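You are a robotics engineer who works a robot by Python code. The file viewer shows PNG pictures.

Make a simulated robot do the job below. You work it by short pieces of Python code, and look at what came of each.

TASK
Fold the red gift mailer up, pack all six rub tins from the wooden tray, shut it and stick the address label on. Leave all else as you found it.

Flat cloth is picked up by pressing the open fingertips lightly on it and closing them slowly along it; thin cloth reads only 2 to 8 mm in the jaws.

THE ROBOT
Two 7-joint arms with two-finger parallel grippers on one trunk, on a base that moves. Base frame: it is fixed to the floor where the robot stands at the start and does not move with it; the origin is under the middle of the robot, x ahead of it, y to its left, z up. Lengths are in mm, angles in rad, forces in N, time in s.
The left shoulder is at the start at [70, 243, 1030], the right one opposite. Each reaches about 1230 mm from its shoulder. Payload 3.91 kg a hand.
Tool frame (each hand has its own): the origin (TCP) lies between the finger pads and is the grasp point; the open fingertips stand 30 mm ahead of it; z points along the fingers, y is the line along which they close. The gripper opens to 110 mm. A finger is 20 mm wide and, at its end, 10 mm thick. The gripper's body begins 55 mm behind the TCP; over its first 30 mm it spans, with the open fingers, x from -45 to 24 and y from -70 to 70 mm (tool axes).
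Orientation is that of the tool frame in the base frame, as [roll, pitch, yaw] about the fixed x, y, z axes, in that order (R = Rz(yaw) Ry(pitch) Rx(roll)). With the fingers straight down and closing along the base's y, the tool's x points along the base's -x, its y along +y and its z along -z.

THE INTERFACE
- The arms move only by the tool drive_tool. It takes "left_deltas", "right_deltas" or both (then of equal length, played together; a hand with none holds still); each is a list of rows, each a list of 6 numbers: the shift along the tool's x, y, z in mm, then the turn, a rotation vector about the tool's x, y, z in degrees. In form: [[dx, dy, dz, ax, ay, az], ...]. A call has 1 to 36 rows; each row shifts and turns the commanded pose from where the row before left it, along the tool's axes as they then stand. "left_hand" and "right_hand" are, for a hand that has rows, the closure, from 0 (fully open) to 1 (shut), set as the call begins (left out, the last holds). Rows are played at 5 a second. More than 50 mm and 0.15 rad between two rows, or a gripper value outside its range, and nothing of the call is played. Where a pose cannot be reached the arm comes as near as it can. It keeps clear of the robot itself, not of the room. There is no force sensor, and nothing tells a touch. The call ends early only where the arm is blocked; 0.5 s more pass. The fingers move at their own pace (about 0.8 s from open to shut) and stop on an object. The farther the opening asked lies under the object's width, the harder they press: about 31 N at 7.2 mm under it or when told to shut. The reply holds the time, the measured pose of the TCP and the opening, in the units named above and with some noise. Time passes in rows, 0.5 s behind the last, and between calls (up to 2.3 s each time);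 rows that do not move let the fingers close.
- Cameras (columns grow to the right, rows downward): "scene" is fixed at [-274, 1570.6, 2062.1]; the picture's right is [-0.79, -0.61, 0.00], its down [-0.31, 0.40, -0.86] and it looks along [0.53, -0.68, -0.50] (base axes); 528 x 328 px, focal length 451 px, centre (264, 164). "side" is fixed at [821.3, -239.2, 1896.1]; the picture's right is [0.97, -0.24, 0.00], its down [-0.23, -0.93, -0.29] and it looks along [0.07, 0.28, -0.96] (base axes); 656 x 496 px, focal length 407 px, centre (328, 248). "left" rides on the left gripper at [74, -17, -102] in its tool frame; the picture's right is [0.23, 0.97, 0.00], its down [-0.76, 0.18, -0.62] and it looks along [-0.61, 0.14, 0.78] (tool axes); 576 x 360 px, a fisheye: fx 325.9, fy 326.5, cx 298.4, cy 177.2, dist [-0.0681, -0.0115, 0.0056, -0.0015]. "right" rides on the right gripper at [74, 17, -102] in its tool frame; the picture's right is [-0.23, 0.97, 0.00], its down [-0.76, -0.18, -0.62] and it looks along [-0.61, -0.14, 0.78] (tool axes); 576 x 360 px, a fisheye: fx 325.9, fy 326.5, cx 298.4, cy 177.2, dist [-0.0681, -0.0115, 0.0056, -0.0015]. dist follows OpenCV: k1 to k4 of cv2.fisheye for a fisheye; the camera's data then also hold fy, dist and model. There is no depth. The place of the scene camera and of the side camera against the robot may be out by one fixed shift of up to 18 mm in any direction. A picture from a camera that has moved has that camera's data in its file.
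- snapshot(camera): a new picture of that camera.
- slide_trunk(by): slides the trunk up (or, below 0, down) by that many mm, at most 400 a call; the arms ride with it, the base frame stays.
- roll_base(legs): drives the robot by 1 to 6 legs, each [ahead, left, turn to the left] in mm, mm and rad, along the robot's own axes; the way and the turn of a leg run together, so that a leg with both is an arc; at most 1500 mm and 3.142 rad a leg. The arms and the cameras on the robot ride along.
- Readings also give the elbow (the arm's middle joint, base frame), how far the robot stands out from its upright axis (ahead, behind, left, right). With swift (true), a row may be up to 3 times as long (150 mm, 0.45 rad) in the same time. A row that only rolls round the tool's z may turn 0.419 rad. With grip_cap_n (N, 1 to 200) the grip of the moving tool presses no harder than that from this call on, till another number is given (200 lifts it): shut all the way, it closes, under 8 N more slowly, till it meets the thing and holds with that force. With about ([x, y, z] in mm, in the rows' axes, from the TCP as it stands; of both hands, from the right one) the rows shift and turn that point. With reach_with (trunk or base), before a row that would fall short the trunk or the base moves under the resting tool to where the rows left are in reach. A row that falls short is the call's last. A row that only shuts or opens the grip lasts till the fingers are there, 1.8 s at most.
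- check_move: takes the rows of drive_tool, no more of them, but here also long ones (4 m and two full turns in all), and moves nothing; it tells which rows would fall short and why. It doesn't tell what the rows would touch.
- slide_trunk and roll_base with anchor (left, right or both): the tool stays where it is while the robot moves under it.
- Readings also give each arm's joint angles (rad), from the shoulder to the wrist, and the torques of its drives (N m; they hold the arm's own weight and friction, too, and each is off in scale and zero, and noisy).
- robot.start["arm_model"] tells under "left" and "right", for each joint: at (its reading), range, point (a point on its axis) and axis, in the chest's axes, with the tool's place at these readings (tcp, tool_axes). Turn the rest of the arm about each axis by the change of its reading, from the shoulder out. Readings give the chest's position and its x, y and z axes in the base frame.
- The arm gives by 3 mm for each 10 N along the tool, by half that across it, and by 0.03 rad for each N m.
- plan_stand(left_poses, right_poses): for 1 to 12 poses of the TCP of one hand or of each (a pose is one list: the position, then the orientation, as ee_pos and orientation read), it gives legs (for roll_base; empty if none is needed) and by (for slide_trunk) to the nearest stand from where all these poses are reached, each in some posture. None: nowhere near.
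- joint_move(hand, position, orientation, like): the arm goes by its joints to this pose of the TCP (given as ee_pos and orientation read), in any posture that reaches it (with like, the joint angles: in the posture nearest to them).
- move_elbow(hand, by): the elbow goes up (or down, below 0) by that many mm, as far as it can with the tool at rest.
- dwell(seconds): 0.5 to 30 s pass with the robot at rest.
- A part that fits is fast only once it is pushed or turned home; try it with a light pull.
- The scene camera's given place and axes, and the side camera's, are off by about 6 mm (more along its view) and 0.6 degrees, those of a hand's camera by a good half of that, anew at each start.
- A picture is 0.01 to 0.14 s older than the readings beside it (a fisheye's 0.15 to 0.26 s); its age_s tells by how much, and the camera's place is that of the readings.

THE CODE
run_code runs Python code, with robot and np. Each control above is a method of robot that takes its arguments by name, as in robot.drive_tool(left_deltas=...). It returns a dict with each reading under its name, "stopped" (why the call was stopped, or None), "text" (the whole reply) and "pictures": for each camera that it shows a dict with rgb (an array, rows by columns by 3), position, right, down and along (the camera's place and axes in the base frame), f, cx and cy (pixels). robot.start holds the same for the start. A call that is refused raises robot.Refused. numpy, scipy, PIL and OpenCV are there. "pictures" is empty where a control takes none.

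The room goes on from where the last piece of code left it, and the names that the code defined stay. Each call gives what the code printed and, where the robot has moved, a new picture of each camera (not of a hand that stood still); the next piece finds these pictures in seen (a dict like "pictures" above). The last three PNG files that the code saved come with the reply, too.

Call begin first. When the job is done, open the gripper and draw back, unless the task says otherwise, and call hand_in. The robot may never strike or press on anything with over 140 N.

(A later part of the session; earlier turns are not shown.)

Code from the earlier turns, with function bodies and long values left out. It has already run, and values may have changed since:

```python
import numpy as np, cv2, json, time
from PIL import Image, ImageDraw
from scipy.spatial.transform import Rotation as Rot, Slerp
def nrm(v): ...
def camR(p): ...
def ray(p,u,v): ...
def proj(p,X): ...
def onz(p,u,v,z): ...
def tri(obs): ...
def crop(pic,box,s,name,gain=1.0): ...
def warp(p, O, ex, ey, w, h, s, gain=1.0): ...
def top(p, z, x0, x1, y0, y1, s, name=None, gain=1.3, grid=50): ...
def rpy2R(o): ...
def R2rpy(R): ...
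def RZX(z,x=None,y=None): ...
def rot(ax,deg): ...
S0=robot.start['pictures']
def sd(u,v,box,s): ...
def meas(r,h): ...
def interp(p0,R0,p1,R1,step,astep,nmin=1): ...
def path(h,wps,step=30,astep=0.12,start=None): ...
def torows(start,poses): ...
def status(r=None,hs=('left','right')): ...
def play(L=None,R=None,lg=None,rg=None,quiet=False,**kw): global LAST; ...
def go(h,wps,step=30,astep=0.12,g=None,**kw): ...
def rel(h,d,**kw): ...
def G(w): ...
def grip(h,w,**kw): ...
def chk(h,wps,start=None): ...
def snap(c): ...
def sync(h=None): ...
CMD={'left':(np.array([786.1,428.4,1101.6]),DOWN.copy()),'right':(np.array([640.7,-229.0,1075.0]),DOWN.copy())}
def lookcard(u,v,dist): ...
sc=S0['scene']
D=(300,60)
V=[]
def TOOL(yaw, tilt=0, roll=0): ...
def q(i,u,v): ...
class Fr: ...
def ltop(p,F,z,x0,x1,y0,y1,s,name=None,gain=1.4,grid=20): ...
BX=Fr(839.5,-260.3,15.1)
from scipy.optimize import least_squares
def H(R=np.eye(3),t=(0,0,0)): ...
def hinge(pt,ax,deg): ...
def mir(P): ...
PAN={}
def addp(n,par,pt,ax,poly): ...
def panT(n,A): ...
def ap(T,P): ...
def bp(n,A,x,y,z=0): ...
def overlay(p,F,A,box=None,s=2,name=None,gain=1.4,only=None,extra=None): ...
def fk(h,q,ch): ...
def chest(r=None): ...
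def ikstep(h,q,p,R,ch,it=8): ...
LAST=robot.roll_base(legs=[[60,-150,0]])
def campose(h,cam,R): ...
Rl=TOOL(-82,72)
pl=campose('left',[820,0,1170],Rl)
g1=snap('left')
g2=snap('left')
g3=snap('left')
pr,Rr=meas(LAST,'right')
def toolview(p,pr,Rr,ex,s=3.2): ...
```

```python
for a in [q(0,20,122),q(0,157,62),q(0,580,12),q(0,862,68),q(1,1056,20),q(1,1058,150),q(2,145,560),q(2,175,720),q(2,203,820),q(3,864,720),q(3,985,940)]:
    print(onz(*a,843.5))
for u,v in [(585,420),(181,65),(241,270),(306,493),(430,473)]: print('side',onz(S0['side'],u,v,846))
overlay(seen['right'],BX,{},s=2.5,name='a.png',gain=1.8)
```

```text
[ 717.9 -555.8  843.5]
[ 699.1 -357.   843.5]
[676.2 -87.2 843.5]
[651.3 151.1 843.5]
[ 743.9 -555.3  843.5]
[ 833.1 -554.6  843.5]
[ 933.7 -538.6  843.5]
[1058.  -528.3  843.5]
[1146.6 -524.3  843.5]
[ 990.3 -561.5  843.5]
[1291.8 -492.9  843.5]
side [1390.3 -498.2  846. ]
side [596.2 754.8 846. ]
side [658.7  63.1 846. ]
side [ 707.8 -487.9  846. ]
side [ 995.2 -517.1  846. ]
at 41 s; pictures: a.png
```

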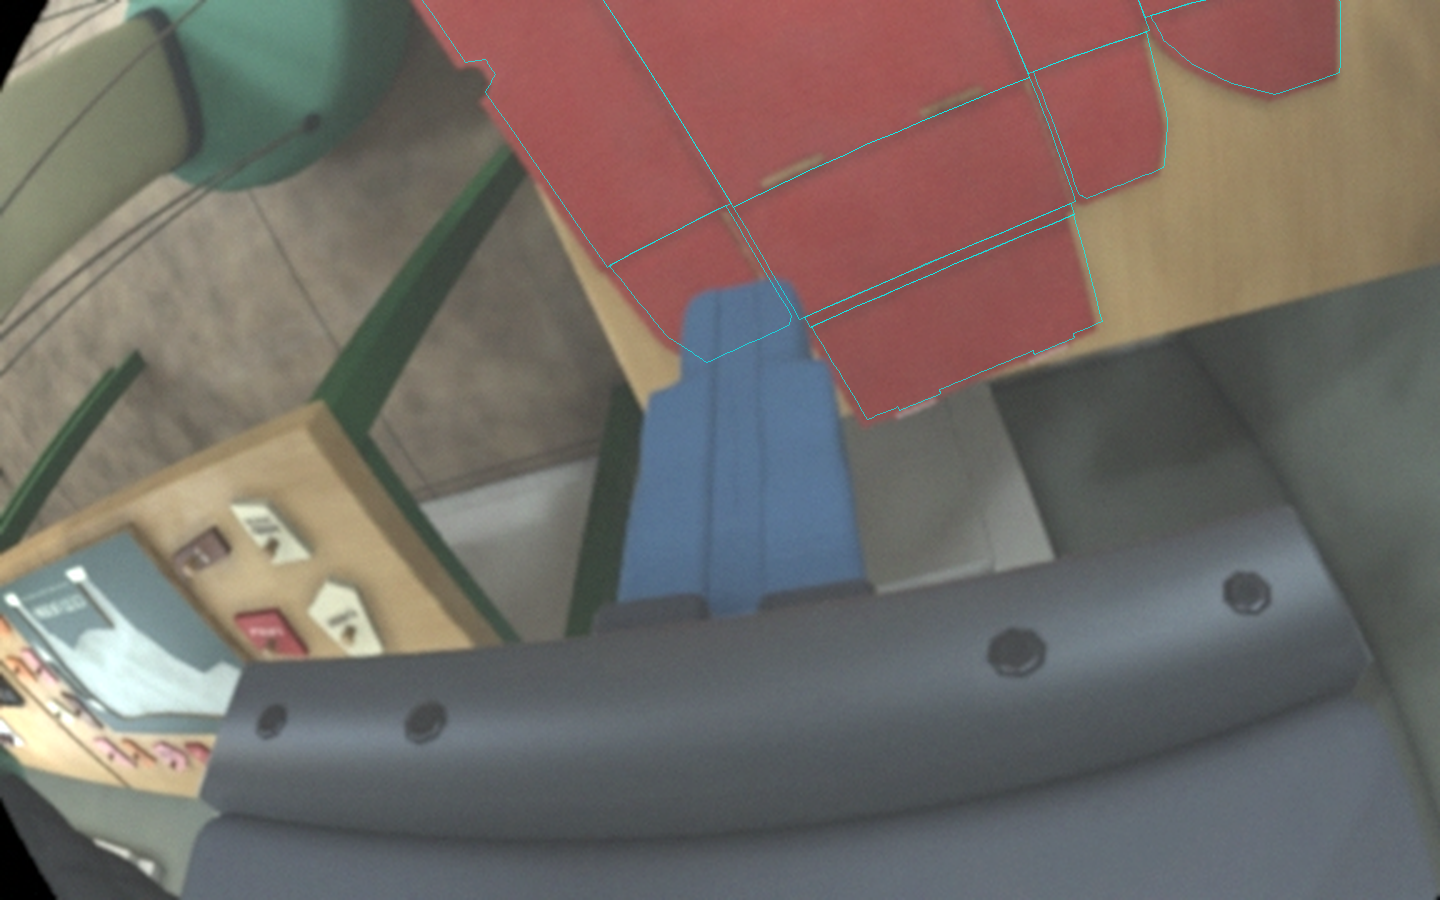

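```python
TB=Fr(717,-558,5.2)
go('right',[(np.array([700,-520,1130.]),TOOL(-90))])
go('left',[(np.array([800,-150,1130.]),TOOL(-30,20)),(BX.w(20,0,120),TOOL(15.1))])
go('left',[(BX.w(20,0,42),None)],step=15)
def probe(h,d,n,stop=None):
    out=[]
    for i in range(n):
        r=rel(h,d,quiet=True); p,R=meas(r,h); e=p-CMD[h][0]
        print(np.round(CMD[h][0],1),e,np.round(r[h+'_joint torques'],1).tolist())
        out.append(-e@nrm(d))
        if stop is not None and len(out)>1 and out[-1]-np.mean(out[:2])>stop: break
probe('left',[0,0,-1.5],11,stop=2.5)
```

```text
right p [ 697.9 -518.9 1129.9] err [-2.1  1.1 -0.1] aerr [-0.   0.1  0.1] w 0.2 z [-0.0, -0.0, -1.0] q [1.65, 1.18, -1.37, 2.09, -1.41, 1.79, -0.65] elb [365.0, -886.0, 1208.0]
left p [ 861.3 -255.5  965.4] err [ 2.5 -0.4  0.4] aerr [ 0.   0.  -0.1] w 109.9 z [-0.0, 0.0, -1.0] q [1.53, 0.29, -1.56, 1.55, 1.52, -1.56, 1.52] elb [658.0, 210.0, 1165.0]
left p [ 860.2 -254.9  887.6] err [1.4 0.2 0.6] aerr [ 0.1  0.1 -0.1] w 109.9 z [-0.0, 0.0, -1.0] q [1.47, 0.29, -1.62, 1.53, 1.47, -1.49, 1.51] elb [657.0, 208.0, 1129.0]
[ 858.8 -255.1  885.5] [1.4 0.4 0.9] [44.0, -2.7, 21.4, 4.9, -0.2, -0.0, 0.6]
[ 858.8 -255.1  884. ] [-0.4  0.3  0.5] [44.0, -2.5, 21.4, 5.6, -0.2, -0.0, 0.6]
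[ 858.8 -255.1  882.5] [-0.7  1.1  0.1] [44.7, -2.8, 21.8, 5.5, -0.2, 0.1, 0.5]
[ 858.8 -255.1  881. ] [ 1.2 -0.3  1.3] [43.9, -3.5, 22.3, 5.0, -0.1, -0.1, 0.6]
[ 858.8 -255.1  879.5] [ 0.5 -0.3  0.8] [44.0, -2.9, 21.3, 5.3, -0.0, -0.2, 0.6]
[ 858.8 -255.1  878. ] [-0.2  1.4  0.1] [44.6, -4.2, 22.2, 5.6, 0.1, -0.1, 0.5]
[ 858.8 -255.1  876.5] [-0.1  1.9  1. ] [43.8, -1.8, 20.9, 5.2, -0.1, 0.0, 0.6]
[ 858.8 -255.1  875. ] [1.1 2.  0.4] [43.6, -2.7, 21.7, 5.5, -0.1, -0.0, 0.5]
[ 858.8 -255.1  873.5] [ 0.6  1.5 -0.5] [44.2, -3.3, 21.2, 5.1, -0.2, -0.0, 0.6]
[ 858.8 -255.1  872. ] [ 1.  -0.1  1.1] [42.5, -2.3, 20.6, 4.8, 0.0, 0.1, 0.6]
[ 858.8 -255.1  870.5] [ 0.9 -0.   2.5] [39.3, -3.5, 17.3, 7.3, 0.5, -0.1, 0.7]
at 56 s; pictures: scene, right, left, side
```

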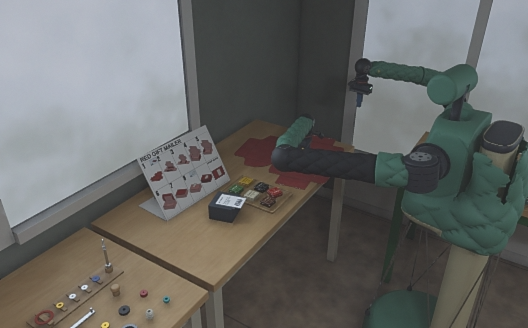

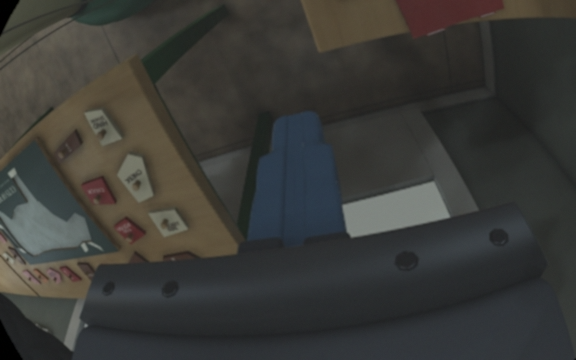

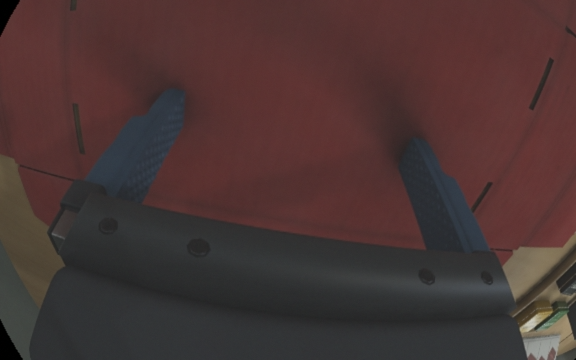

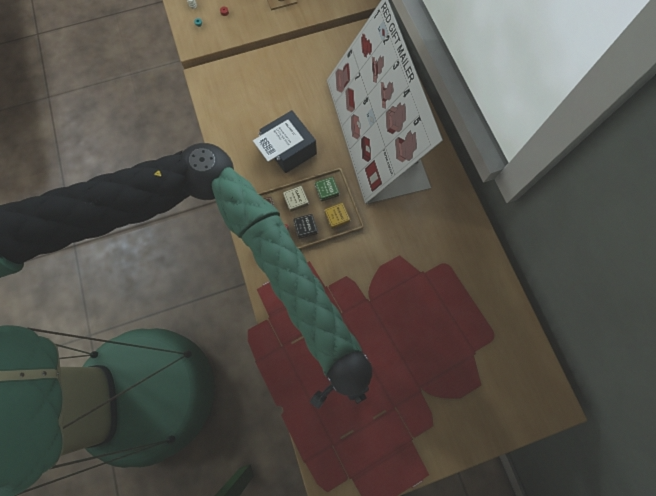

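```python
pl0=seen['left']
rel('left',[0,0,100],step=20,quiet=True)
CAL={'left':[],'right':[]}
def shot(h):
    r=robot.snapshot(camera=h); return r['pictures'][h]
for p,R in [(BX.w(-20,130,130),TOOL(15,-15)),(BX.w(130,150,130),TOOL(0,-10)),(BX.w(160,130,150),TOOL(-60,-10)),(BX.w(0,170,150),TOOL(-90,0)),(BX.w(30,150,130),TOOL(70,-15)),(BX.w(30,130,150),TOOL(170,-10)),(BX.w(-60,100,130),TOOL(100,0))]:
    try:
        go('left',[(p,R)],quiet=True,astep=0.14); robot.dwell(seconds=0.5); CAL['left'].append(shot('left'))
    except RuntimeError: pass
go('left',[(np.array([720,150,1120.]),TOOL(0))])
for p,R in [(BX.w(-20,-130,150),TOOL(-90,-15)),(BX.w(130,-130,130),TOOL(-90,-15)),(BX.w(150,-100,150),TOOL(-170,-10)),(BX.w(0,-140,140),TOOL(-180,-10)),(BX.w(30,-170,130),TOOL(-250,-5)),(BX.w(180,-150,150),TOOL(-250,0)),(BX.w(130,-130,130),TOOL(-130,-10)),(BX.w(130,-130,130),TOOL(-20,-10))]:
    try:
        go('right',[(p,R)],quiet=True,astep=0.14); robot.dwell(seconds=0.5); CAL['right'].append(shot('right'))
    except RuntimeError: pass
status()
def mosaic(ims,n,name):
    ims=[np.array(i) for i in ims]
    while len(ims)%n: ims.append(np.zeros_like(ims[0]))
    Image.fromarray(np.vstack([np.hstack(ims[i:i+n]) for i in range(0,len(ims),n)])).save(name)
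mosaic([overlay(p,BX,{},s=1) for p in CAL['left']],3,'a.png')
mosaic([overlay(p,BX,{},s=1) for p in CAL['right']],3,'b.png')
```

```text
left p [ 952.1  161.5 1098. ] err [232.1  11.5 -22. ] aerr [ -2.7  -1.1 -46. ] w 109.9 z [-0.0, -0.05, -1.0] q [1.98, 0.76, -1.99, 1.47, 1.92, -1.44, -0.18] elb [516.0, 438.0, 1332.0]
left p [ 953.2  163.1 1098.3] err [233.2  13.1 -21.7] aerr [ -2.9  -1.1 -46.1] w 109.9 z [-0.0, -0.05, -1.0] q [1.97, 0.77, -1.99, 1.48, 1.91, -1.43, -0.17] elb [516.0, 442.0, 1337.0]
right p [ 995.4 -352.5  977.1] err [-3.5 -0.6  2.1] aerr [-0.1 -0.1  0.2] w 0.2 z [-0.16, 0.06, -0.99] q [1.49, 0.56, -1.45, 1.26, -1.52, 1.7, -2.09] elb [606.0, -656.0, 1153.0]
at 110 s; pictures: scene, right, left, side, a.png, b.png
```

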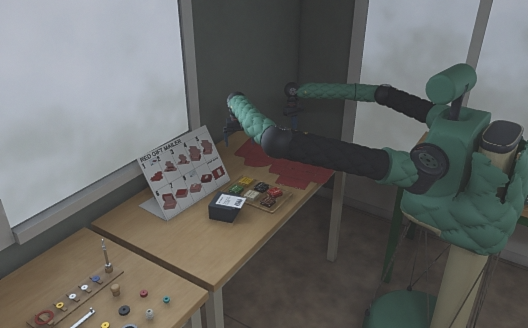

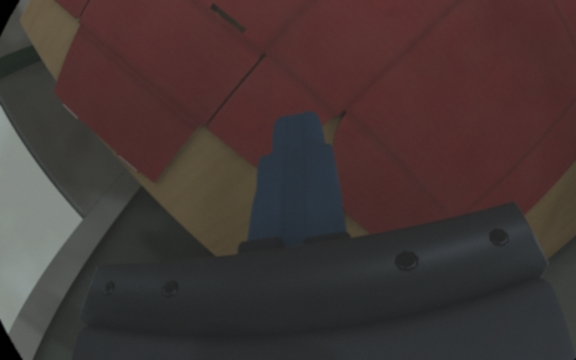

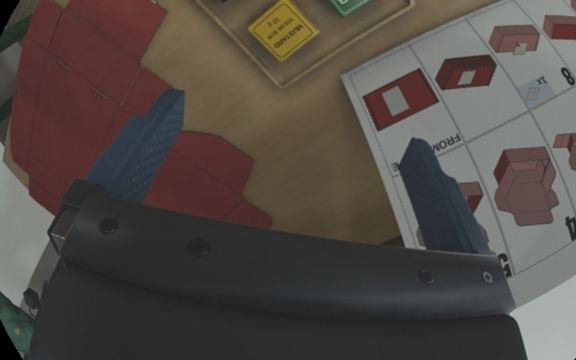

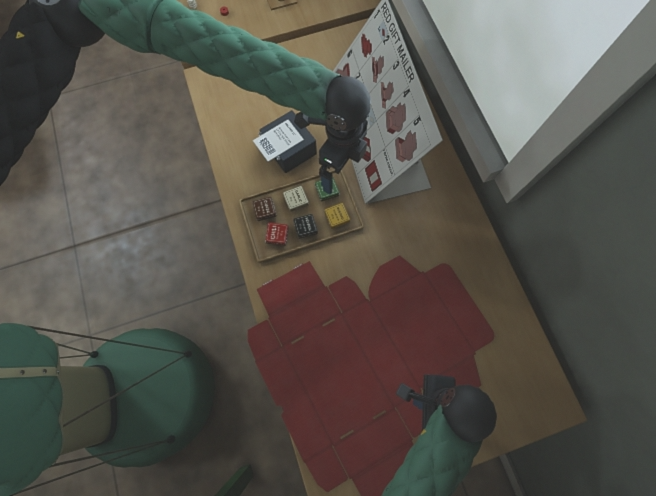

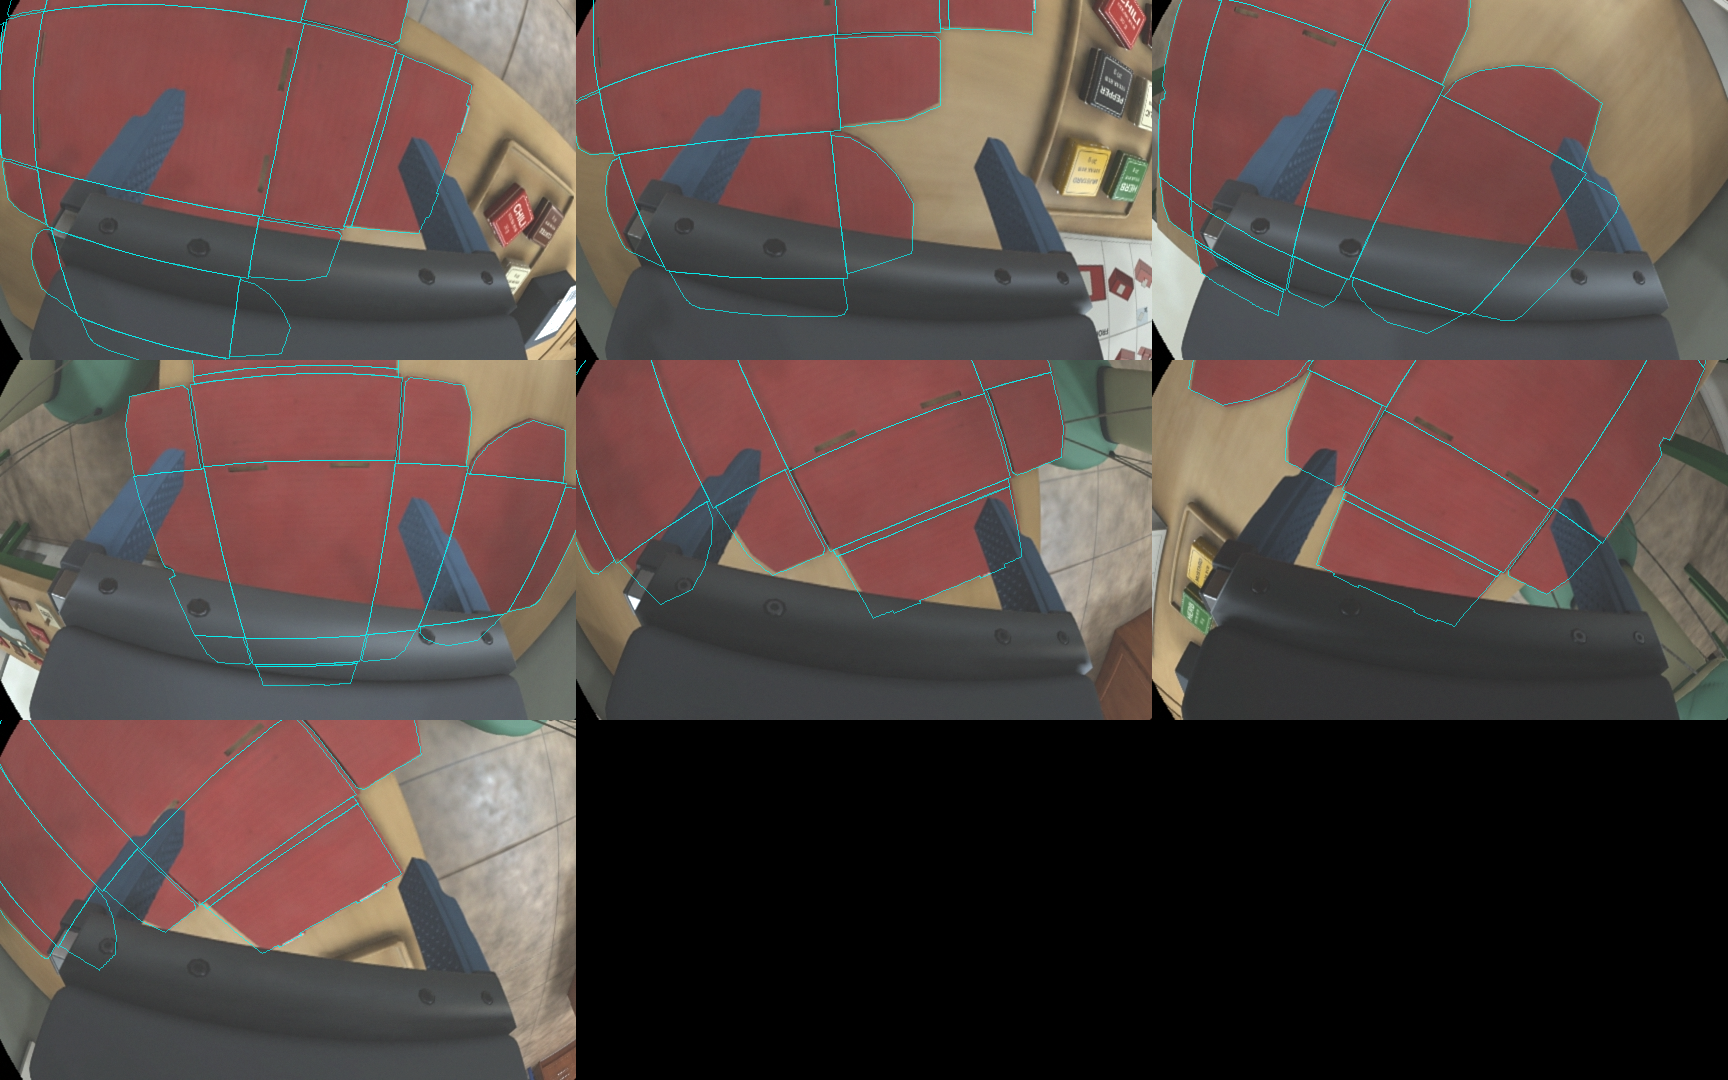

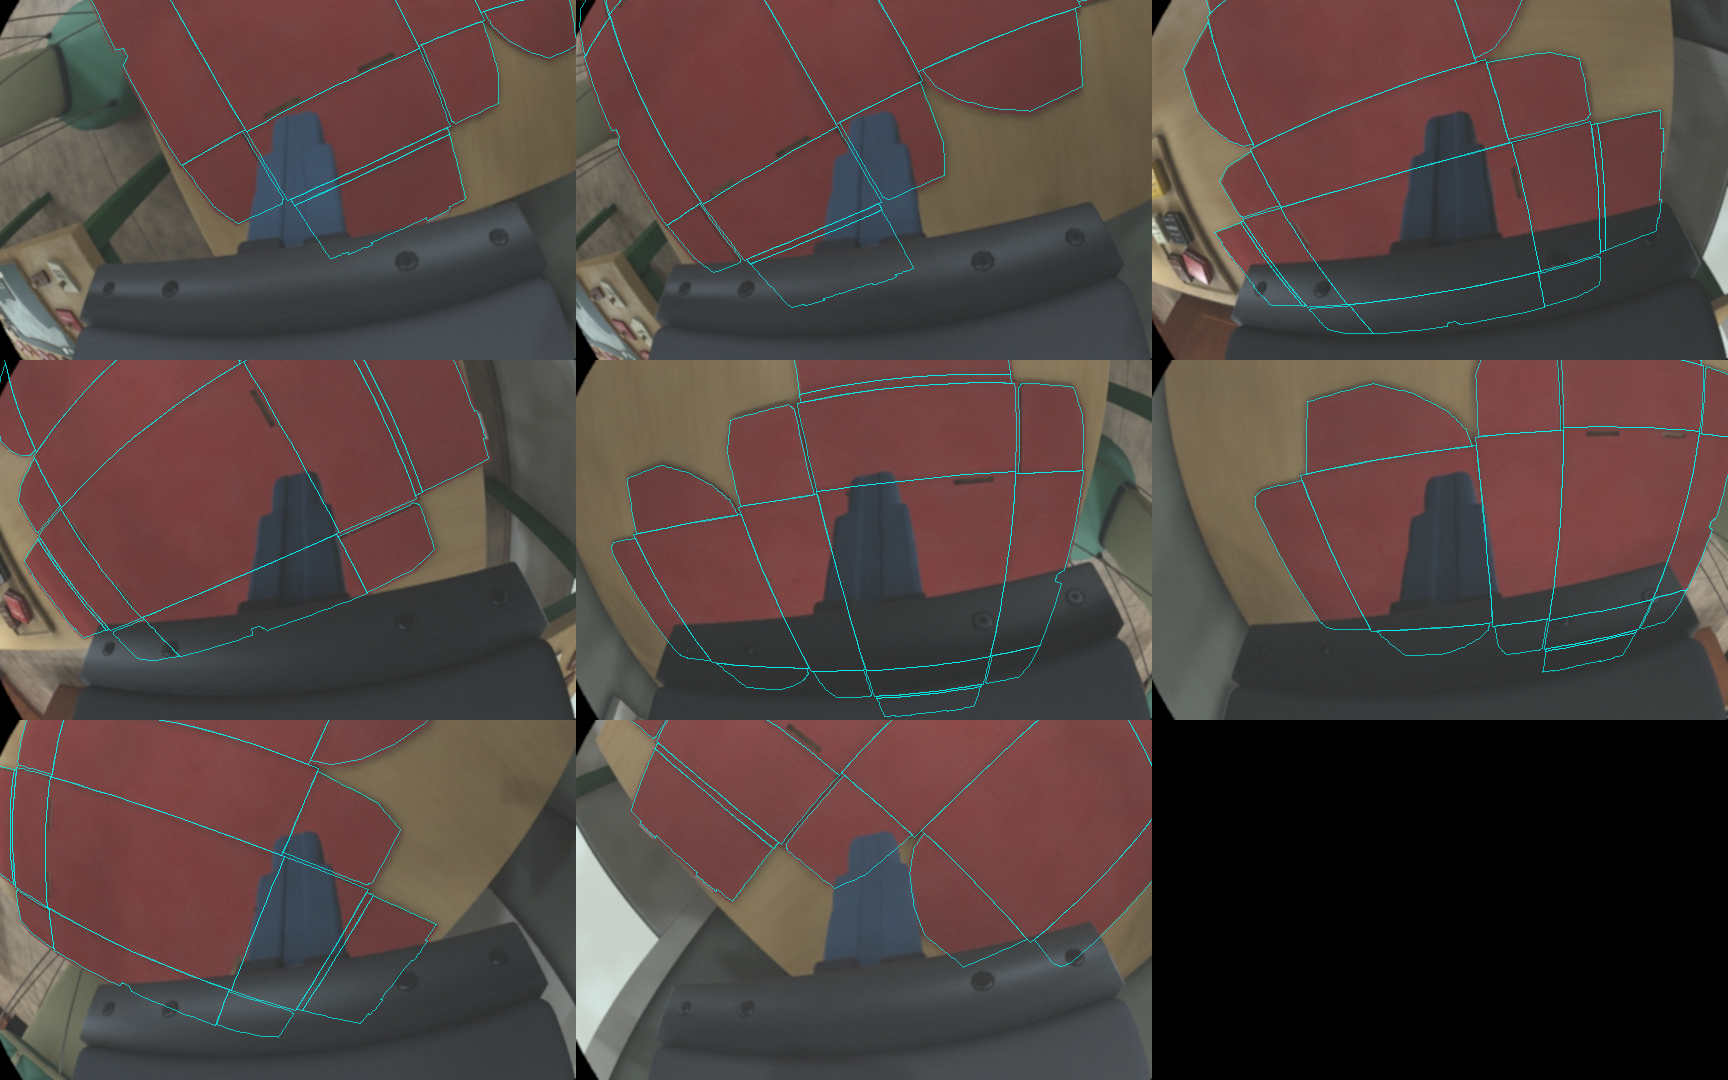

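```python
lib4=r'''
def avgpose(hs=('left','right'),n=4):
    global LAST
    rs=[robot.dwell(seconds=0.5) for i in range(n)]; LAST=rs[-1]
    return {h:(np.mean([meas(r,h)[0] for r in rs],0),Rot.from_matrix([meas(r,h)[1] for r in rs]).mean().as_matrix()) for h in hs}
def sync(h=None):
    CMD.update(avgpose([h] if h else ['left','right']))
def play(L=None,R=None,lg=None,rg=None,quiet=False,tol=12,check=True,**kw):
    global LAST
    n=max(len(L or []),len(R or []))
    P={}
    for h,X in (('left',L),('right',R)):
        if X: P[h]=list(X)+[X[-1]]*(n-len(X))
    for i in range(0,n,36):
        a={}
        for h in P: a[h+'_deltas']=torows(CMD[h],P[h][i:i+36])
        if check and max(abs(np.array(v)).max() for v in a.values())>1e-6:
            c=robot.check_move(**a)
            if c['text'].count('every row is in reach')<1 or 'short' in c['text']:
                print('CHECK',c['text'][:900]); raise RuntimeError('reach')
        a.update(kw)
        if lg is not None: a['left_hand']=float(lg)
        if rg is not None: a['right_hand']=float(rg)
        r=robot.drive_tool(**a); LAST=r
        for h in P: CMD[h]=P[h][i:i+36][-1]
        bad=bool(r['stopped']) or 'short' in r['text']
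        for h in P:
            p,Q=meas(r,h)
            if np.linalg.norm(p-CMD[h][0])>tol or np.linalg.norm(Rot.from_matrix(Q@CMD[h][1].T).as_rotvec())>0.08: bad=True
        if bad:
            print('STOPPED',r['stopped']); print(r['text'][:200],'...',r['text'][-400:]); status(r)
            for h in P: CMD[h]=meas(r,h)
            raise RuntimeError('stopped')
    if not quiet: status(r,list(P))
    return r
def tau(h,n=1):
    if n==1: return np.array(LAST[h+'_joint torques'])
    return np.mean([robot.dwell(seconds=0.5)[h+'_joint torques'] for i in range(n)],0)
def force(h,t0,t=None):
    # force of the surroundings on the TCP from the change in torques
    t=tau(h) if t is None else t
    c,C,pts,axs=fk(h,LAST[h+'_joint angles'],chest())
    c=c+C[:,2]*25
    J=np.cross(axs,c-pts)/1000; w=1/np.array([.5,.6,.5,.35,.1,.1,.06])
    return -np.linalg.lstsq(J*w[:,None],(t-t0)*w,rcond=None)[0]
def probe(h,d,n,fmax=5,quiet=False):
    t0=tau(h,2); u=-nrm(d)
    for i in range(n):
        r=rel(h,d,quiet=True); f=force(h,t0)
        if not quiet: print(np.round(CMD[h][0],1),meas(r,h)[0]-CMD[h][0],'F',f)
        if f@u>fmax: break
    return f
'''
open('lib4.py','w').write(lib4); exec(lib4)
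sync('left')
go('left',[(np.array([760,120,1120.]),TOOL(0))])
print(robot.check_move(left_deltas=[[0,0,0,0,0,-200]],right_deltas=[[0,0,0,0,0,0]])['text'])
print(robot.check_move(left_deltas=[[0,0,0,0,0,10]],right_deltas=[[0,0,0,0,0,0]])['text'])
```

```text
left p [ 759.4  119.5 1120.4] err [-0.6 -0.5  0.4] aerr [-0.1  0.1  0.1] w 109.9 z [-0.0, -0.0, -1.0] q [2.19, 0.92, -2.09, 1.99, 1.89, -1.42, 0.96] elb [429.0, 503.0, 1380.0]
left hand would fall short: row 1 (row 1: joint 3, 7 at its end (1 is at the shoulder); short by 2.0 mm and 1.274 rad; another posture of the arm reaches the last pose; with reach_with the robot looks for a place from which the rows are in reach)
every row is in reach
at 114 s; pictures: scene, left, side
```

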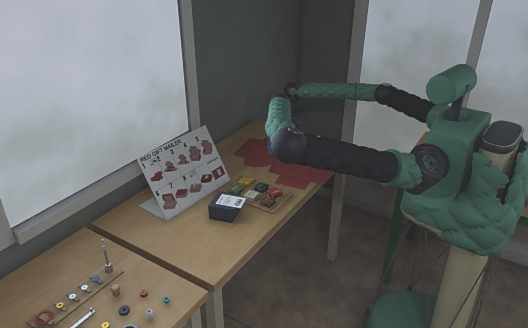

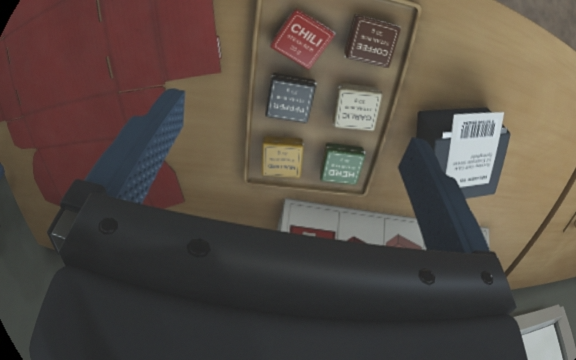

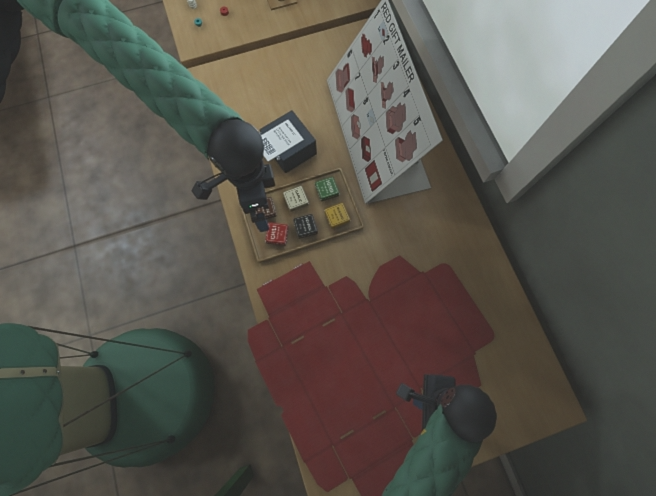

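```python
lib5=r'''
from scipy.ndimage import map_coordinates, gaussian_filter
def redness(rgb):
    a=gaussian_filter(rgb.astype(float),(0.6,0.6,0)); return (a[...,0]-a[...,1])/(a[...,0]+a[...,1]+8)
def blueish(rgb):
    a=gaussian_filter(rgb.astype(float),(1,1,0)); return a[...,2]-a[...,0]
CORR={'left':np.zeros(6),'right':np.zeros(6),'side':np.zeros(6),'scene':np.zeros(6)}
def cor(p,c):
    if isinstance(c,str): c=CORR[c]
    p=dict(p); R=camR(p); p['position']=p['position']+R@c[:3]; R=R@Rot.from_rotvec(np.radians(c[3:])).as_matrix()
    p['right'],p['down'],p['along']=R.T; return p
def samples(step=7):
    S=[]
    for n,(par,_,_,P) in PAN.items():
        for i in range(len(P)):
            a,b=P[i],P[(i+1)%len(P)]; L=np.linalg.norm(b-a)
            if L<11: continue
            for t in np.linspace(4,L-4,max(2,int(L/step))): S.append((n,a+(b-a)*t/L,(b-a)/L))
    return S
SMP=samples()
SN=np.array([s[0] for s in SMP]); SP=np.array([s[1] for s in SMP]); ST=np.array([s[2] for s in SMP])
def wpts(F,A,P,names):
    out=np.zeros_like(P)
    for n in set(names): out[names==n]=ap(panT(n,A),P[names==n])
    return F.w(out)
def match(p,F,A,rng=8,only=None):
    X=wpts(F,A,SP,SN); uv=proj(p,X); t=proj(p,wpts(F,A,SP+ST,SN))-uv; t/=np.linalg.norm(t,axis=1)[:,None]+1e-9
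    nv=np.stack([-t[:,1],t[:,0]],1)
    hh,ww=p['rgb'].shape[:2]
    # model silhouette
    m=np.zeros((hh,ww),np.uint8)
    for n in PAN:
        P=F.w(ap(panT(n,A),PAN[n][3])); P=np.vstack([P,P[:1]])
        Q=np.concatenate([np.linspace(P[i],P[i+1],10) for i in range(len(P)-1)])
        cv2.fillPoly(m,[np.round(np.clip(proj(p,Q),-2000,2000)*16).astype(np.int32)],1,shift=4)
    def at(im,s,o=1): q=uv+nv*s; return map_coordinates(im,[q[:,1],q[:,0]],order=o,mode='nearest')
    a=at(m,4,0)+at(m,7,0)*1; b=at(m,-4,0)+at(m,-7,0)*1
    sg=np.where((a==0)&(at(m,-3,0)==1),1,np.where((b==0)&(at(m,3,0)==1),-1,0)); nv=nv*sg[:,None]
    if 'red' not in p: p['red']=redness(p['rgb']); p['blu']=blueish(p['rgb'])
    ss=np.arange(-rng,rng+.01,.25); pr=np.stack([at(p['red'],s) for s in np.arange(-rng-1.5,rng+1.51,.25)],1)
    g=pr[:,:-12]-pr[:,12:]; k=g.argmax(1); i=np.arange(len(k))
    off=ss[k]
    q=uv+nv*off[:,None]; qo=q+nv*4
    ok=(sg!=0)&(g[i,k]>0.09)&(k>0)&(k<len(ss)-1)&(pr[i,k]>0.19)&(pr[i,k+12]<0.2)&(q[:,0]>4)&(q[:,0]<ww-4)&(q[:,1]>4)&(q[:,1]<hh-4)
    ok&=map_coordinates(p['blu'],[qo[:,1],qo[:,0]],order=1,mode='nearest')<-1
    if only is not None: ok&=np.isin(SN,only)
    return np.where(ok)[0],q[ok],nv[ok]
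def resid(p,F,A,M):
    i,q,nv=M
    if len(i)==0: return np.zeros(0)
    return ((proj(p,wpts(F,A,SP[i],SN[i]))-q)*nv).sum(1)
def fit(pics,F,A,free=(),pose=True,rngs=(10,6,3,3),only=None,verbose=True):
    A=dict(A); x=np.array([F.o[0],F.o[1],F.yaw]+[A.get(n,0) for n in free],float); x0=x.copy()
    def un(x):
        B=dict(A); B.update(zip(free,x[3:])); return (Fr(x[0],x[1],x[2],F.o[2]) if pose else F),B
    for rg in rngs:
        Ms=[match(p,*un(x),rg,only) for p in pics]
        s=least_squares(lambda x:np.concatenate([resid(p,*un(x),M) for p,M in zip(pics,Ms)]+[(x-x0)*0.02]),x,loss='soft_l1',f_scale=0.7); x=s.x
    F2,B=un(x)
    if verbose: print('fit',np.round(x[:3],1),{n:round(float(B[n]),1) for n in free},'n',[len(M[0]) for M in Ms],'med',round(float(np.median(abs(s.fun))),2))
    return F2,B
'''
open('lib5.py','w').write(lib5); exec(lib5)
pics=[('left',p) for p in CAL['left']]+[('right',p) for p in CAL['right']+V]+[('side',S0['side']),('side',seen['side']),('scene',S0['scene'])]
cams=['left','right','side','scene']
x=np.r_[839.5,-260.3,15.1,845,np.zeros(24)]
def un(x): return Fr(*x[:4]),{c:x[4+6*i:10+6*i] for i,c in enumerate(cams)}
pw=np.r_[np.tile([1/2.,1/2.,1/2.,1/.25,1/.25,1/.25],2),np.tile([1/12.,1/12.,1/12.,1/.5,1/.5,1/.5],2)]*2
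for rg in (7,5,4):
    F,Cc=un(x); Ms=[match(cor(p,Cc[c]),F,{},rg) for c,p in pics]
    def f(x):
        F,Cc=un(x); return np.concatenate([resid(cor(p,Cc[c]),F,{},M) for (c,p),M in zip(pics,Ms)]+[x[4:]*pw])
    s=least_squares(f,x,loss='soft_l1',f_scale=1.5); x=s.x
    print(x[:4],np.median(abs(s.fun)),[len(M[0]) for M in Ms])
F,Cc=un(x)
for c in cams: print(c,np.round(Cc[c],2).tolist())
for c,p in pics: fit([cor(p,Cc[c])],F,{},rngs=(4,3))
```

```text
[ 838.6 -261.6   15.1  842.7] 0.4655482407748735 [72, 76, 98, 101, 58, 84, 72, 74, 86, 114, 97, 106, 102, 92, 71, 96, 53, 111, 102, 260, 179, 218]
[ 838.6 -261.6   15.1  842.5] 0.4870051985212076 [69, 77, 98, 102, 58, 86, 72, 74, 90, 117, 97, 107, 101, 95, 71, 98, 53, 105, 103, 264, 180, 222]
[ 838.6 -261.6   15.1  842.2] 0.48611167796132665 [70, 77, 98, 102, 58, 86, 72, 74, 90, 118, 98, 107, 101, 95, 71, 97, 53, 93, 103, 264, 181, 221]
left [0.55, -1.16, 0.77, -0.21, -0.22, 0.09]
right [-0.63, -1.56, 2.41, 0.16, 0.23, -0.03]
side [-3.03, 9.74, 13.85, 0.08, 0.16, -0.13]
scene [2.19, 1.23, 3.21, -0.16, 0.02, -0.3]
fit [ 838.7 -260.8   15.1] {} n [70] med 0.27
fit [ 837.8 -261.7   15. ] {} n [77] med 0.47
fit [ 838.1 -262.4   15. ] {} n [98] med 0.25
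fit [ 837.3 -260.6   15.1] {} n [100] med 0.24
fit [ 836.1 -261.6   14.8] {} n [58] med 0.41
fit [ 837.1 -260.    15. ] {} n [86] med 0.26
fit [ 837.4 -261.3   14.9] {} n [72] med 0.26
fit [ 838.6 -261.3   15.2] {} n [75] med 0.24
fit [ 837.5 -263.5   15.4] {} n [90] med 0.49
fit [ 839.4 -262.9   15.2] {} n [117] med 0.36
fit [ 838.9 -261.9   15. ] {} n [98] med 0.25
fit [ 838.1 -262.7   15.2] {} n [108] med 0.26
fit [ 839.4 -261.5   15.3] {} n [102] med 0.74
fit [ 839.3 -261.8   15.2] {} n [93] med 0.26
fit [ 836.9 -261.7   15.3] {} n [71] med 0.46
fit [ 838.9 -260.1   15.2] {} n [98] med 0.31
fit [ 837.9 -260.    15.2] {} n [54] med 0.28
fit [ 843.5 -261.7   15.2] {} n [115] med 0.21
fit [ 839.1 -262.3   15.1] {} n [103] med 0.25
fit [ 838.6 -261.6   15.2] {} n [265] med 0.25
fit [ 838.4 -261.5   15.1] {} n [180] med 0.24
fit [ 838.3 -261.    15. ] {} n [220] med 0.24
at 114 s; pictures: none, as the robot has not moved
```

```python
CORR.update(Cc); ZT=842.6
BX=Fr(838.6,-261.6,15.1,ZT); TB=Fr(717,-558,5.2,ZT-1.5); ANG={}
def cs(c): return cor(seen[c],c)
def shot(c): return cor(snap(c),c)
go('right',[(np.array([900,-450,1100.]),TOOL(-20)),(np.array([680,-560,1150.]),TOOL(-90))])
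go('left',[(BX.w(10,0,130),TOOL(15.1))])
go('left',[(BX.w(10,0,36),None)],step=15)
probe('left',[0,0,-1.2],10,fmax=6)
```

```text
right p [ 676.9 -560.2 1149.8] err [-3.1 -0.2 -0.2] aerr [-0.3  0.   0.1] w 0.2 z [-0.0, -0.01, -1.0] q [1.69, 1.26, -1.38, 2.1, -1.39, 1.82, -0.72] elb [327.0, -899.0, 1217.0]
left p [ 849.9 -257.7  971.1] err [ 1.6  1.3 -1.5] aerr [ 0.1 -0.4 -0.1] w 109.9 z [0.01, 0.0, -1.0] q [1.9, 0.22, -2.04, 1.58, 1.89, -1.19, 1.49] elb [645.0, 173.0, 1342.0]
left p [ 848.1 -260.3  877.8] err [-0.2 -1.3 -0.8] aerr [ 0.2 -0.4  0. ] w 109.9 z [0.01, 0.0, -1.0] q [1.8, 0.19, -2.09, 1.55, 1.81, -1.1, 1.52] elb [658.0, 157.0, 1290.0]
[ 848.3 -259.   877.4] [ 0.7  0.8 -2. ] F [ 0.8 -0.1  0.6]
[ 848.3 -259.   876.2] [ 0.2  0.8 -1.1] F [ 0.1 -0.   0.3]
[ 848.3 -259.   875. ] [-0.3 -0.2 -1.5] F [0.1 0.2 0.5]
[ 848.3 -259.   873.8] [ 1.5 -0.  -0.1] F [-0.3  0.   0.3]
[ 848.3 -259.   872.6] [ 0.9 -0.8  0.5] F [-0.3  0.3  1.7]
[ 848.3 -259.   871.4] [ 0.9 -0.8  1.6] F [-0.2 -1.6  4.7]
[ 848.3 -259.   870.2] [ 1.  -0.8  2.8] F [-1.8 -1.4  7.1]
at 130 s; pictures: scene, right, left, side
```

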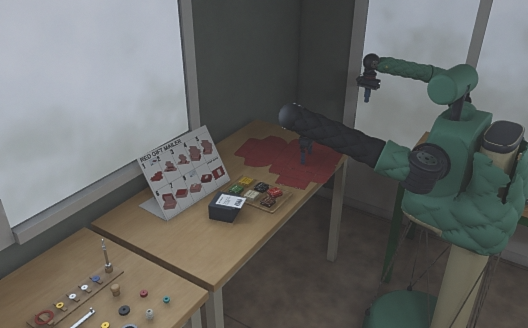

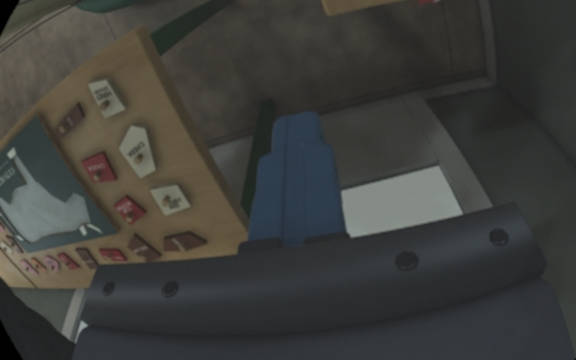

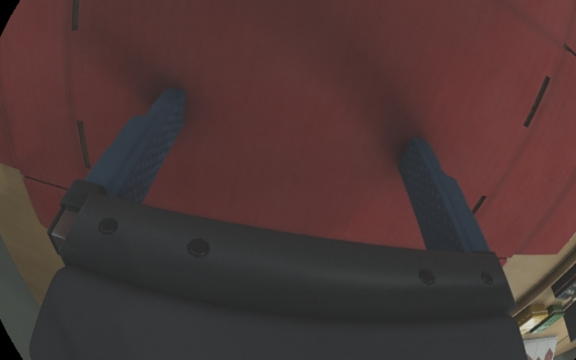

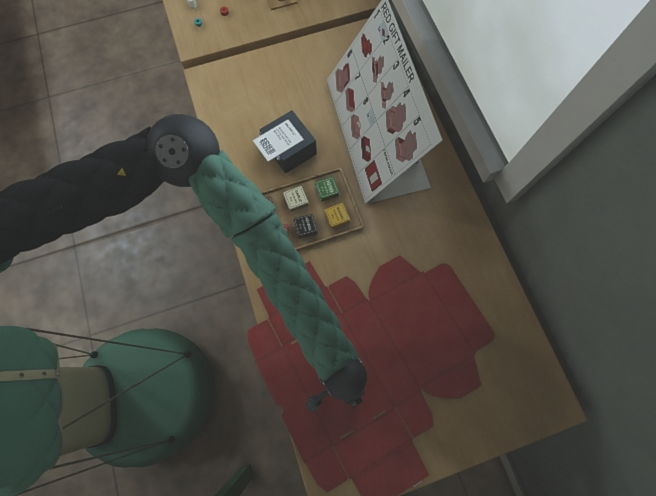

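```python
def carry(h,F0,F1):
    p,R=CMD[h]; return F1.w(F0.l(p)), F1.R@F0.R.T@R
def tbf(x,y,yaw=0):
    o=TB.w(x,y,0); return Fr(o[0],o[1],5.2+yaw,ZT)
F1=tbf(92,250)
go('left',[carry('left',BX,F1)],step=6,astep=0.02)
BX,_=fit([shot('side'),shot('scene')],F1,ANG)
print(TB.l(BX.o))
overlay(shot('side'),BX,ANG,(230,230,560,496),3.5,'a.png');
```

```text
left p [ 797.  -300.8  872.7] err [ 1.1 -1.   2.5] aerr [-0.  -0.3  0.2] w 109.8 z [0.01, -0.0, -1.0] q [1.8, 0.14, -2.08, 1.62, 1.79, -1.09, 1.47] elb [660.0, 133.0, 1294.0]
fit [ 800.8 -288.6   12.1] {} n [174, 175] med 0.25
[107.9 260.7   1.5]
at 132 s; pictures: scene, left, side, a.png
```

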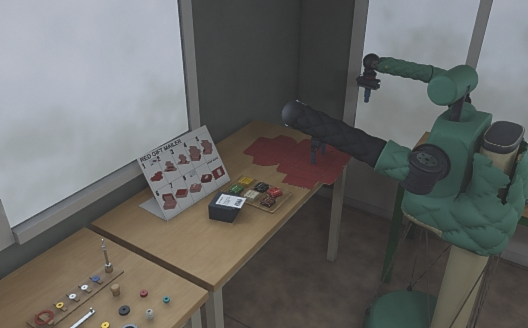

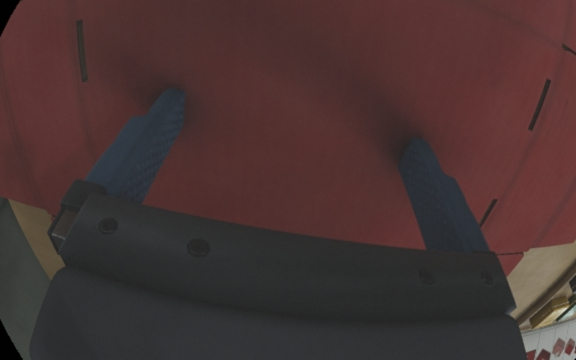

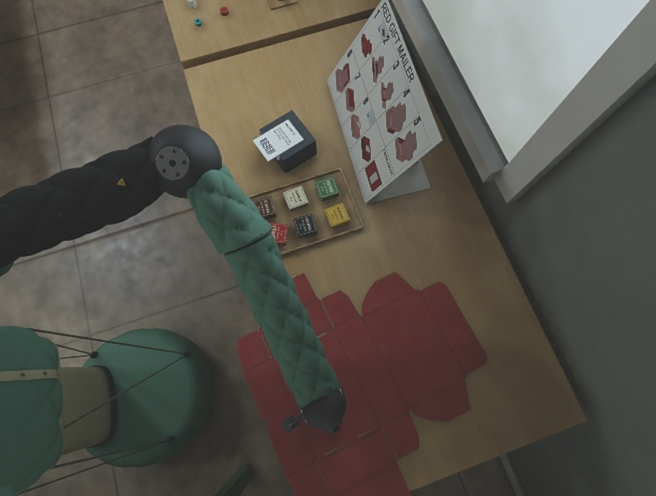

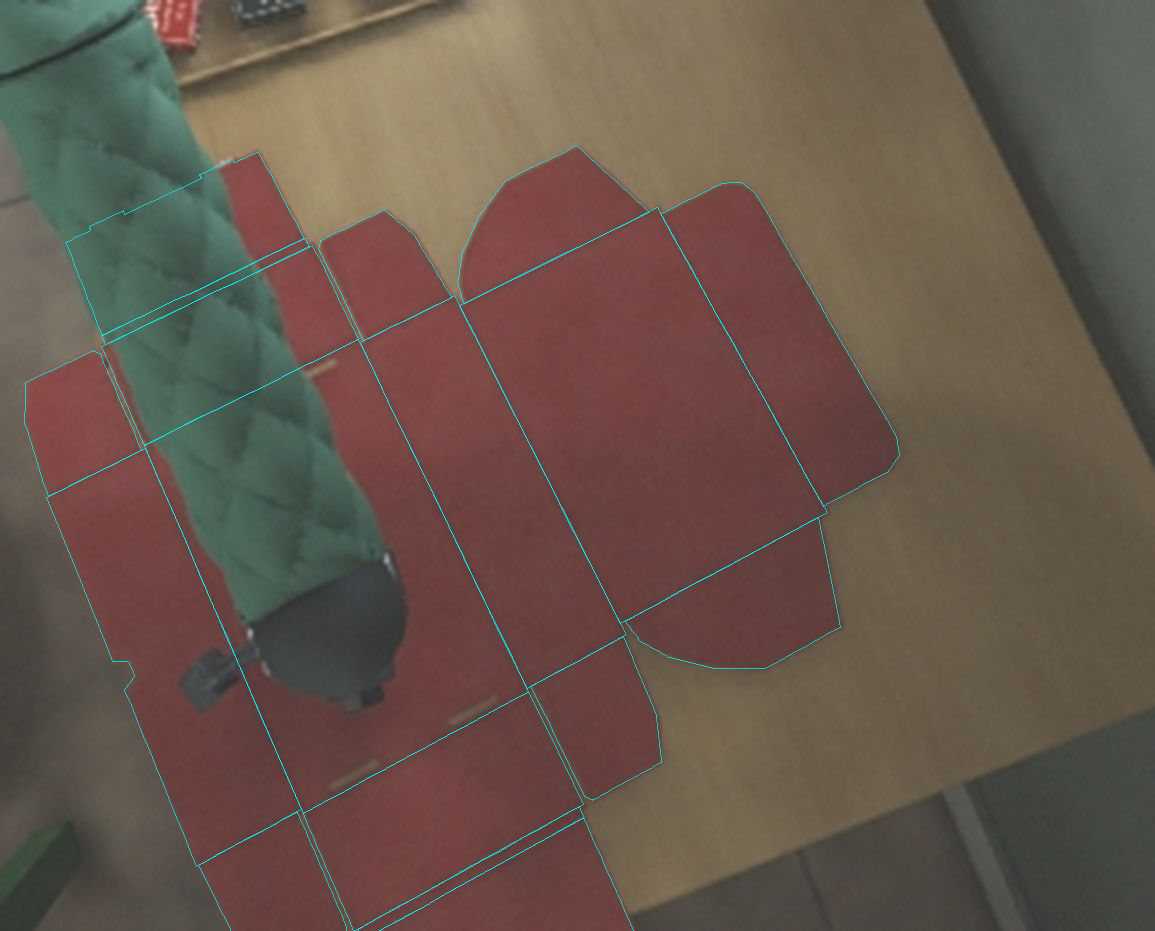

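```python
lib6=r'''
from scipy.spatial import cKDTree
from matplotlib.path import Path as MPath
'''
try:
    exec(lib6); print('mpl ok')
except Exception as e: print(e)
lib6=r'''
from scipy.spatial import cKDTree
def boxpts(x,y,z,d):
    g=[np.linspace(a,b,max(2,int(np.ceil((b-a)/d))+1)) for a,b in (x,y,z)]
    P=np.stack(np.meshgrid(*g,indexing='ij'),-1); m=np.zeros(P.shape[:3],bool)
    m[0]=m[-1]=True;m[:,0]=m[:,-1]=True;m[:,:,0]=m[:,:,-1]=True
    return P[m]
def sph(c,r,n=150):
    i=np.arange(n)+.5; ph=np.arccos(1-2*i/n); th=np.pi*(1+5**.5)*i
    return np.array(c)+r*np.stack([np.cos(th)*np.sin(ph),np.sin(th)*np.sin(ph),np.cos(ph)],1)
_GC={}
def gparts(h,w):
    k=(h,round(w))
    if k not in _GC:
        a=w/2; s=-1 if h=='left' else 1
        f=np.vstack([boxpts((-10,10),(a,a+10),(0,30),2.5),boxpts((-10,10),(a,a+13.5),(-45,0),2.5),boxpts((-14,14),(a+1,a+15),(-57,-45),4)])
        body=np.vstack([boxpts((-24,24),(-56,56),(-105,-55),6),boxpts((-45,-24),(-28,28),(-97,-57),6),sph((0,0,-125),36),sph((0,0,-155),36),sph((0,0,-190),46,250)])
        cam=np.vstack([sph((84,17*s,-113),22,80),sph((55,10*s,-122),12,30)])
        _GC[k]={'f+':f,'f-':f*[1,-1,1],'body':body,'cam':cam}
    return _GC[k]
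def gpts(h,pose,w,parts=('f+','f-','body','cam')):
    g=gparts(h,w); return np.vstack([g[k] for k in parts])@pose[1].T+pose[0]
def polydist(P,poly):
    # distance of 3D points (panel frame) to the filled polygon, and inside flag
    q=P[:,:2]; d=np.full(len(q),1e9); ins=np.zeros(len(q),bool)
    for i in range(len(poly)):
        a=poly[i,:2];b=poly[(i+1)%len(poly),:2];e=b-a
        t=np.clip((q-a)@e/(e@e),0,1); d=np.minimum(d,np.linalg.norm(q-a-t[:,None]*e,axis=1))
        if abs(e[1])>1e-9: ins^=((a[1]>q[:,1])!=(b[1]>q[:,1]))&(q[:,0]<a[0]+(q[:,1]-a[1])*e[0]/e[1])
    d[ins]=0
    return np.hypot(d,np.maximum(abs(P[:,2]+.75)-.75,0)),ins
def topanel(X,F,A,n):
    return ap(np.linalg.inv(panT(n,A)),F.l(X))
def clear(h,pose,w,F,A,lim=12,skip=()):
    out={}
    for part,g in gparts(h,w).items():
        X=g@pose[1].T+pose[0]
        for n in PAN:
            if n in skip: continue
            P=topanel(X,F,A,n); poly=PAN[n][3]
            m=(abs(P[:,2])<lim+2)&(P[:,:2]>poly[:,:2].min(0)-lim).all(1)&(P[:,:2]<poly[:,:2].max(0)+lim).all(1)
            if m.any():
                d=polydist(P[m],poly)[0].min()
                if d<lim: out[part+':'+n]=round(float(d),1)
        T=TB.l(X); d=np.linalg.norm(np.maximum(np.stack([-T[:,0],-T[:,1],T[:,2]],1),0),axis=1).min()
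        if d<lim: out[part+':table']=round(float(d),1)
    return out
def hh(pl,wl,pr,wr):
    return round(float(cKDTree(gpts('left',pl,wl)[::3]).query(gpts('right',pr,wr)[::3])[0].min()),1)
def touch(h,w,F,A,n,xy,R,side=-1,gap=0,tip=(0,0,30)):
    # pose with orientation R whose fingers just touch panel n (side -1: outer face), tip over panel point xy
    T=panT(n,A); nw=F.R@T[:3,2]*side
    p=F.w(ap(T,[xy[0],xy[1],0]))-R@np.array(tip,float)
    P=topanel(gpts(h,(p,R),w,('f+','f-')),F,A,n); ins=polydist(P,PAN[n][3])[1]
    z=P[ins,2]*side
    return p+nw*(-z.min()+(1.5 if side<0 else 0)+gap),R
def summ(h,poses,w,F,As,other=None,lim=10,skip=()):
    if not isinstance(As,list): As=[As]*len(poses)
    out={}
    for i,(ps,A) in enumerate(zip(poses,As)):
        for k,v in clear(h,ps,w,F,A,lim,skip).items():
            if k not in out or v<out[k][0]: out[k]=(v,i)
        if other is not None:
            o,wo=other; d=hh(ps,w,o,wo) if h=='left' else hh(o,wo,ps,w)
            if 'hands' not in out or d<out['hands'][0]: out['hands']=(d,i)
    print(h,out); return out
def BT(yaw,tilt=0,roll=0): return BX.R@TOOL(yaw,tilt,roll)
'''
open('lib6.py','w').write(lib6); exec(lib6)
ths=np.arange(0,121,5)
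As=[dict(ANG,F=t) for t in ths]
poses=[touch('right',0,BX,A,'F',(-84-np.interp(t,[0,60],[62,55]),-30),BT(0,np.interp(t,[0,40,120],[80,80,68]),-180)) for t,A in zip(ths,As)]
for t,p in list(zip(ths,poses))[::3]: print(t,BX.l(p[0]+p[1][:,2]*30))
summ('right',poses,0,BX,As,(CMD['left'],110))
summ('left',[CMD['left']]*len(As),110,BX,As)
pre=(poses[0][0]+BX.d(-40,0,-8),poses[0][1])
wps=[(np.array([620,-450,1100.]),TOOL(-180)),(pre[0]+[0,0,130],BT(0,50,-180)),pre]
chk('right',wps)
summ('right',path('right',wps),0,BX,ANG,(CMD['left'],110))
```

```text
No module named 'matplotlib'
0 [-146.  -30.  -14.]
15 [-145.2  -30.     4.5]
30 [-140.1  -30.    19.8]
45 [-131.   -30.    33.2]
60 [-118.7  -30.    43.5]
75 [-104.6  -30.    51.4]
90 [-88.5 -30.   55. ]
105 [-72.  -30.   53.7]
120 [-59.  -30.   49.1]
right {'f+:F': (0.0, 0), 'f-:F': (0.0, 0), 'hands': (31.6, 24)}
left {'f+:base': (0.1, 0), 'f+:table': (0.0, 0), 'f-:base': (0.1, 0), 'f-:table': (0.0, 0)}
right right hand would fall short: row 8, 9, 10, 11 (row 8: joint 4 at its end (1 is at the shoulder); short by 27.0 mm and 0.14 rad; another posture of the arm reaches the last pose; with reach_with the robot looks for a place from which the rows are in reach)
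right {'hands': (78.7, 20)}
at 132 s; pictures: scene, side
```

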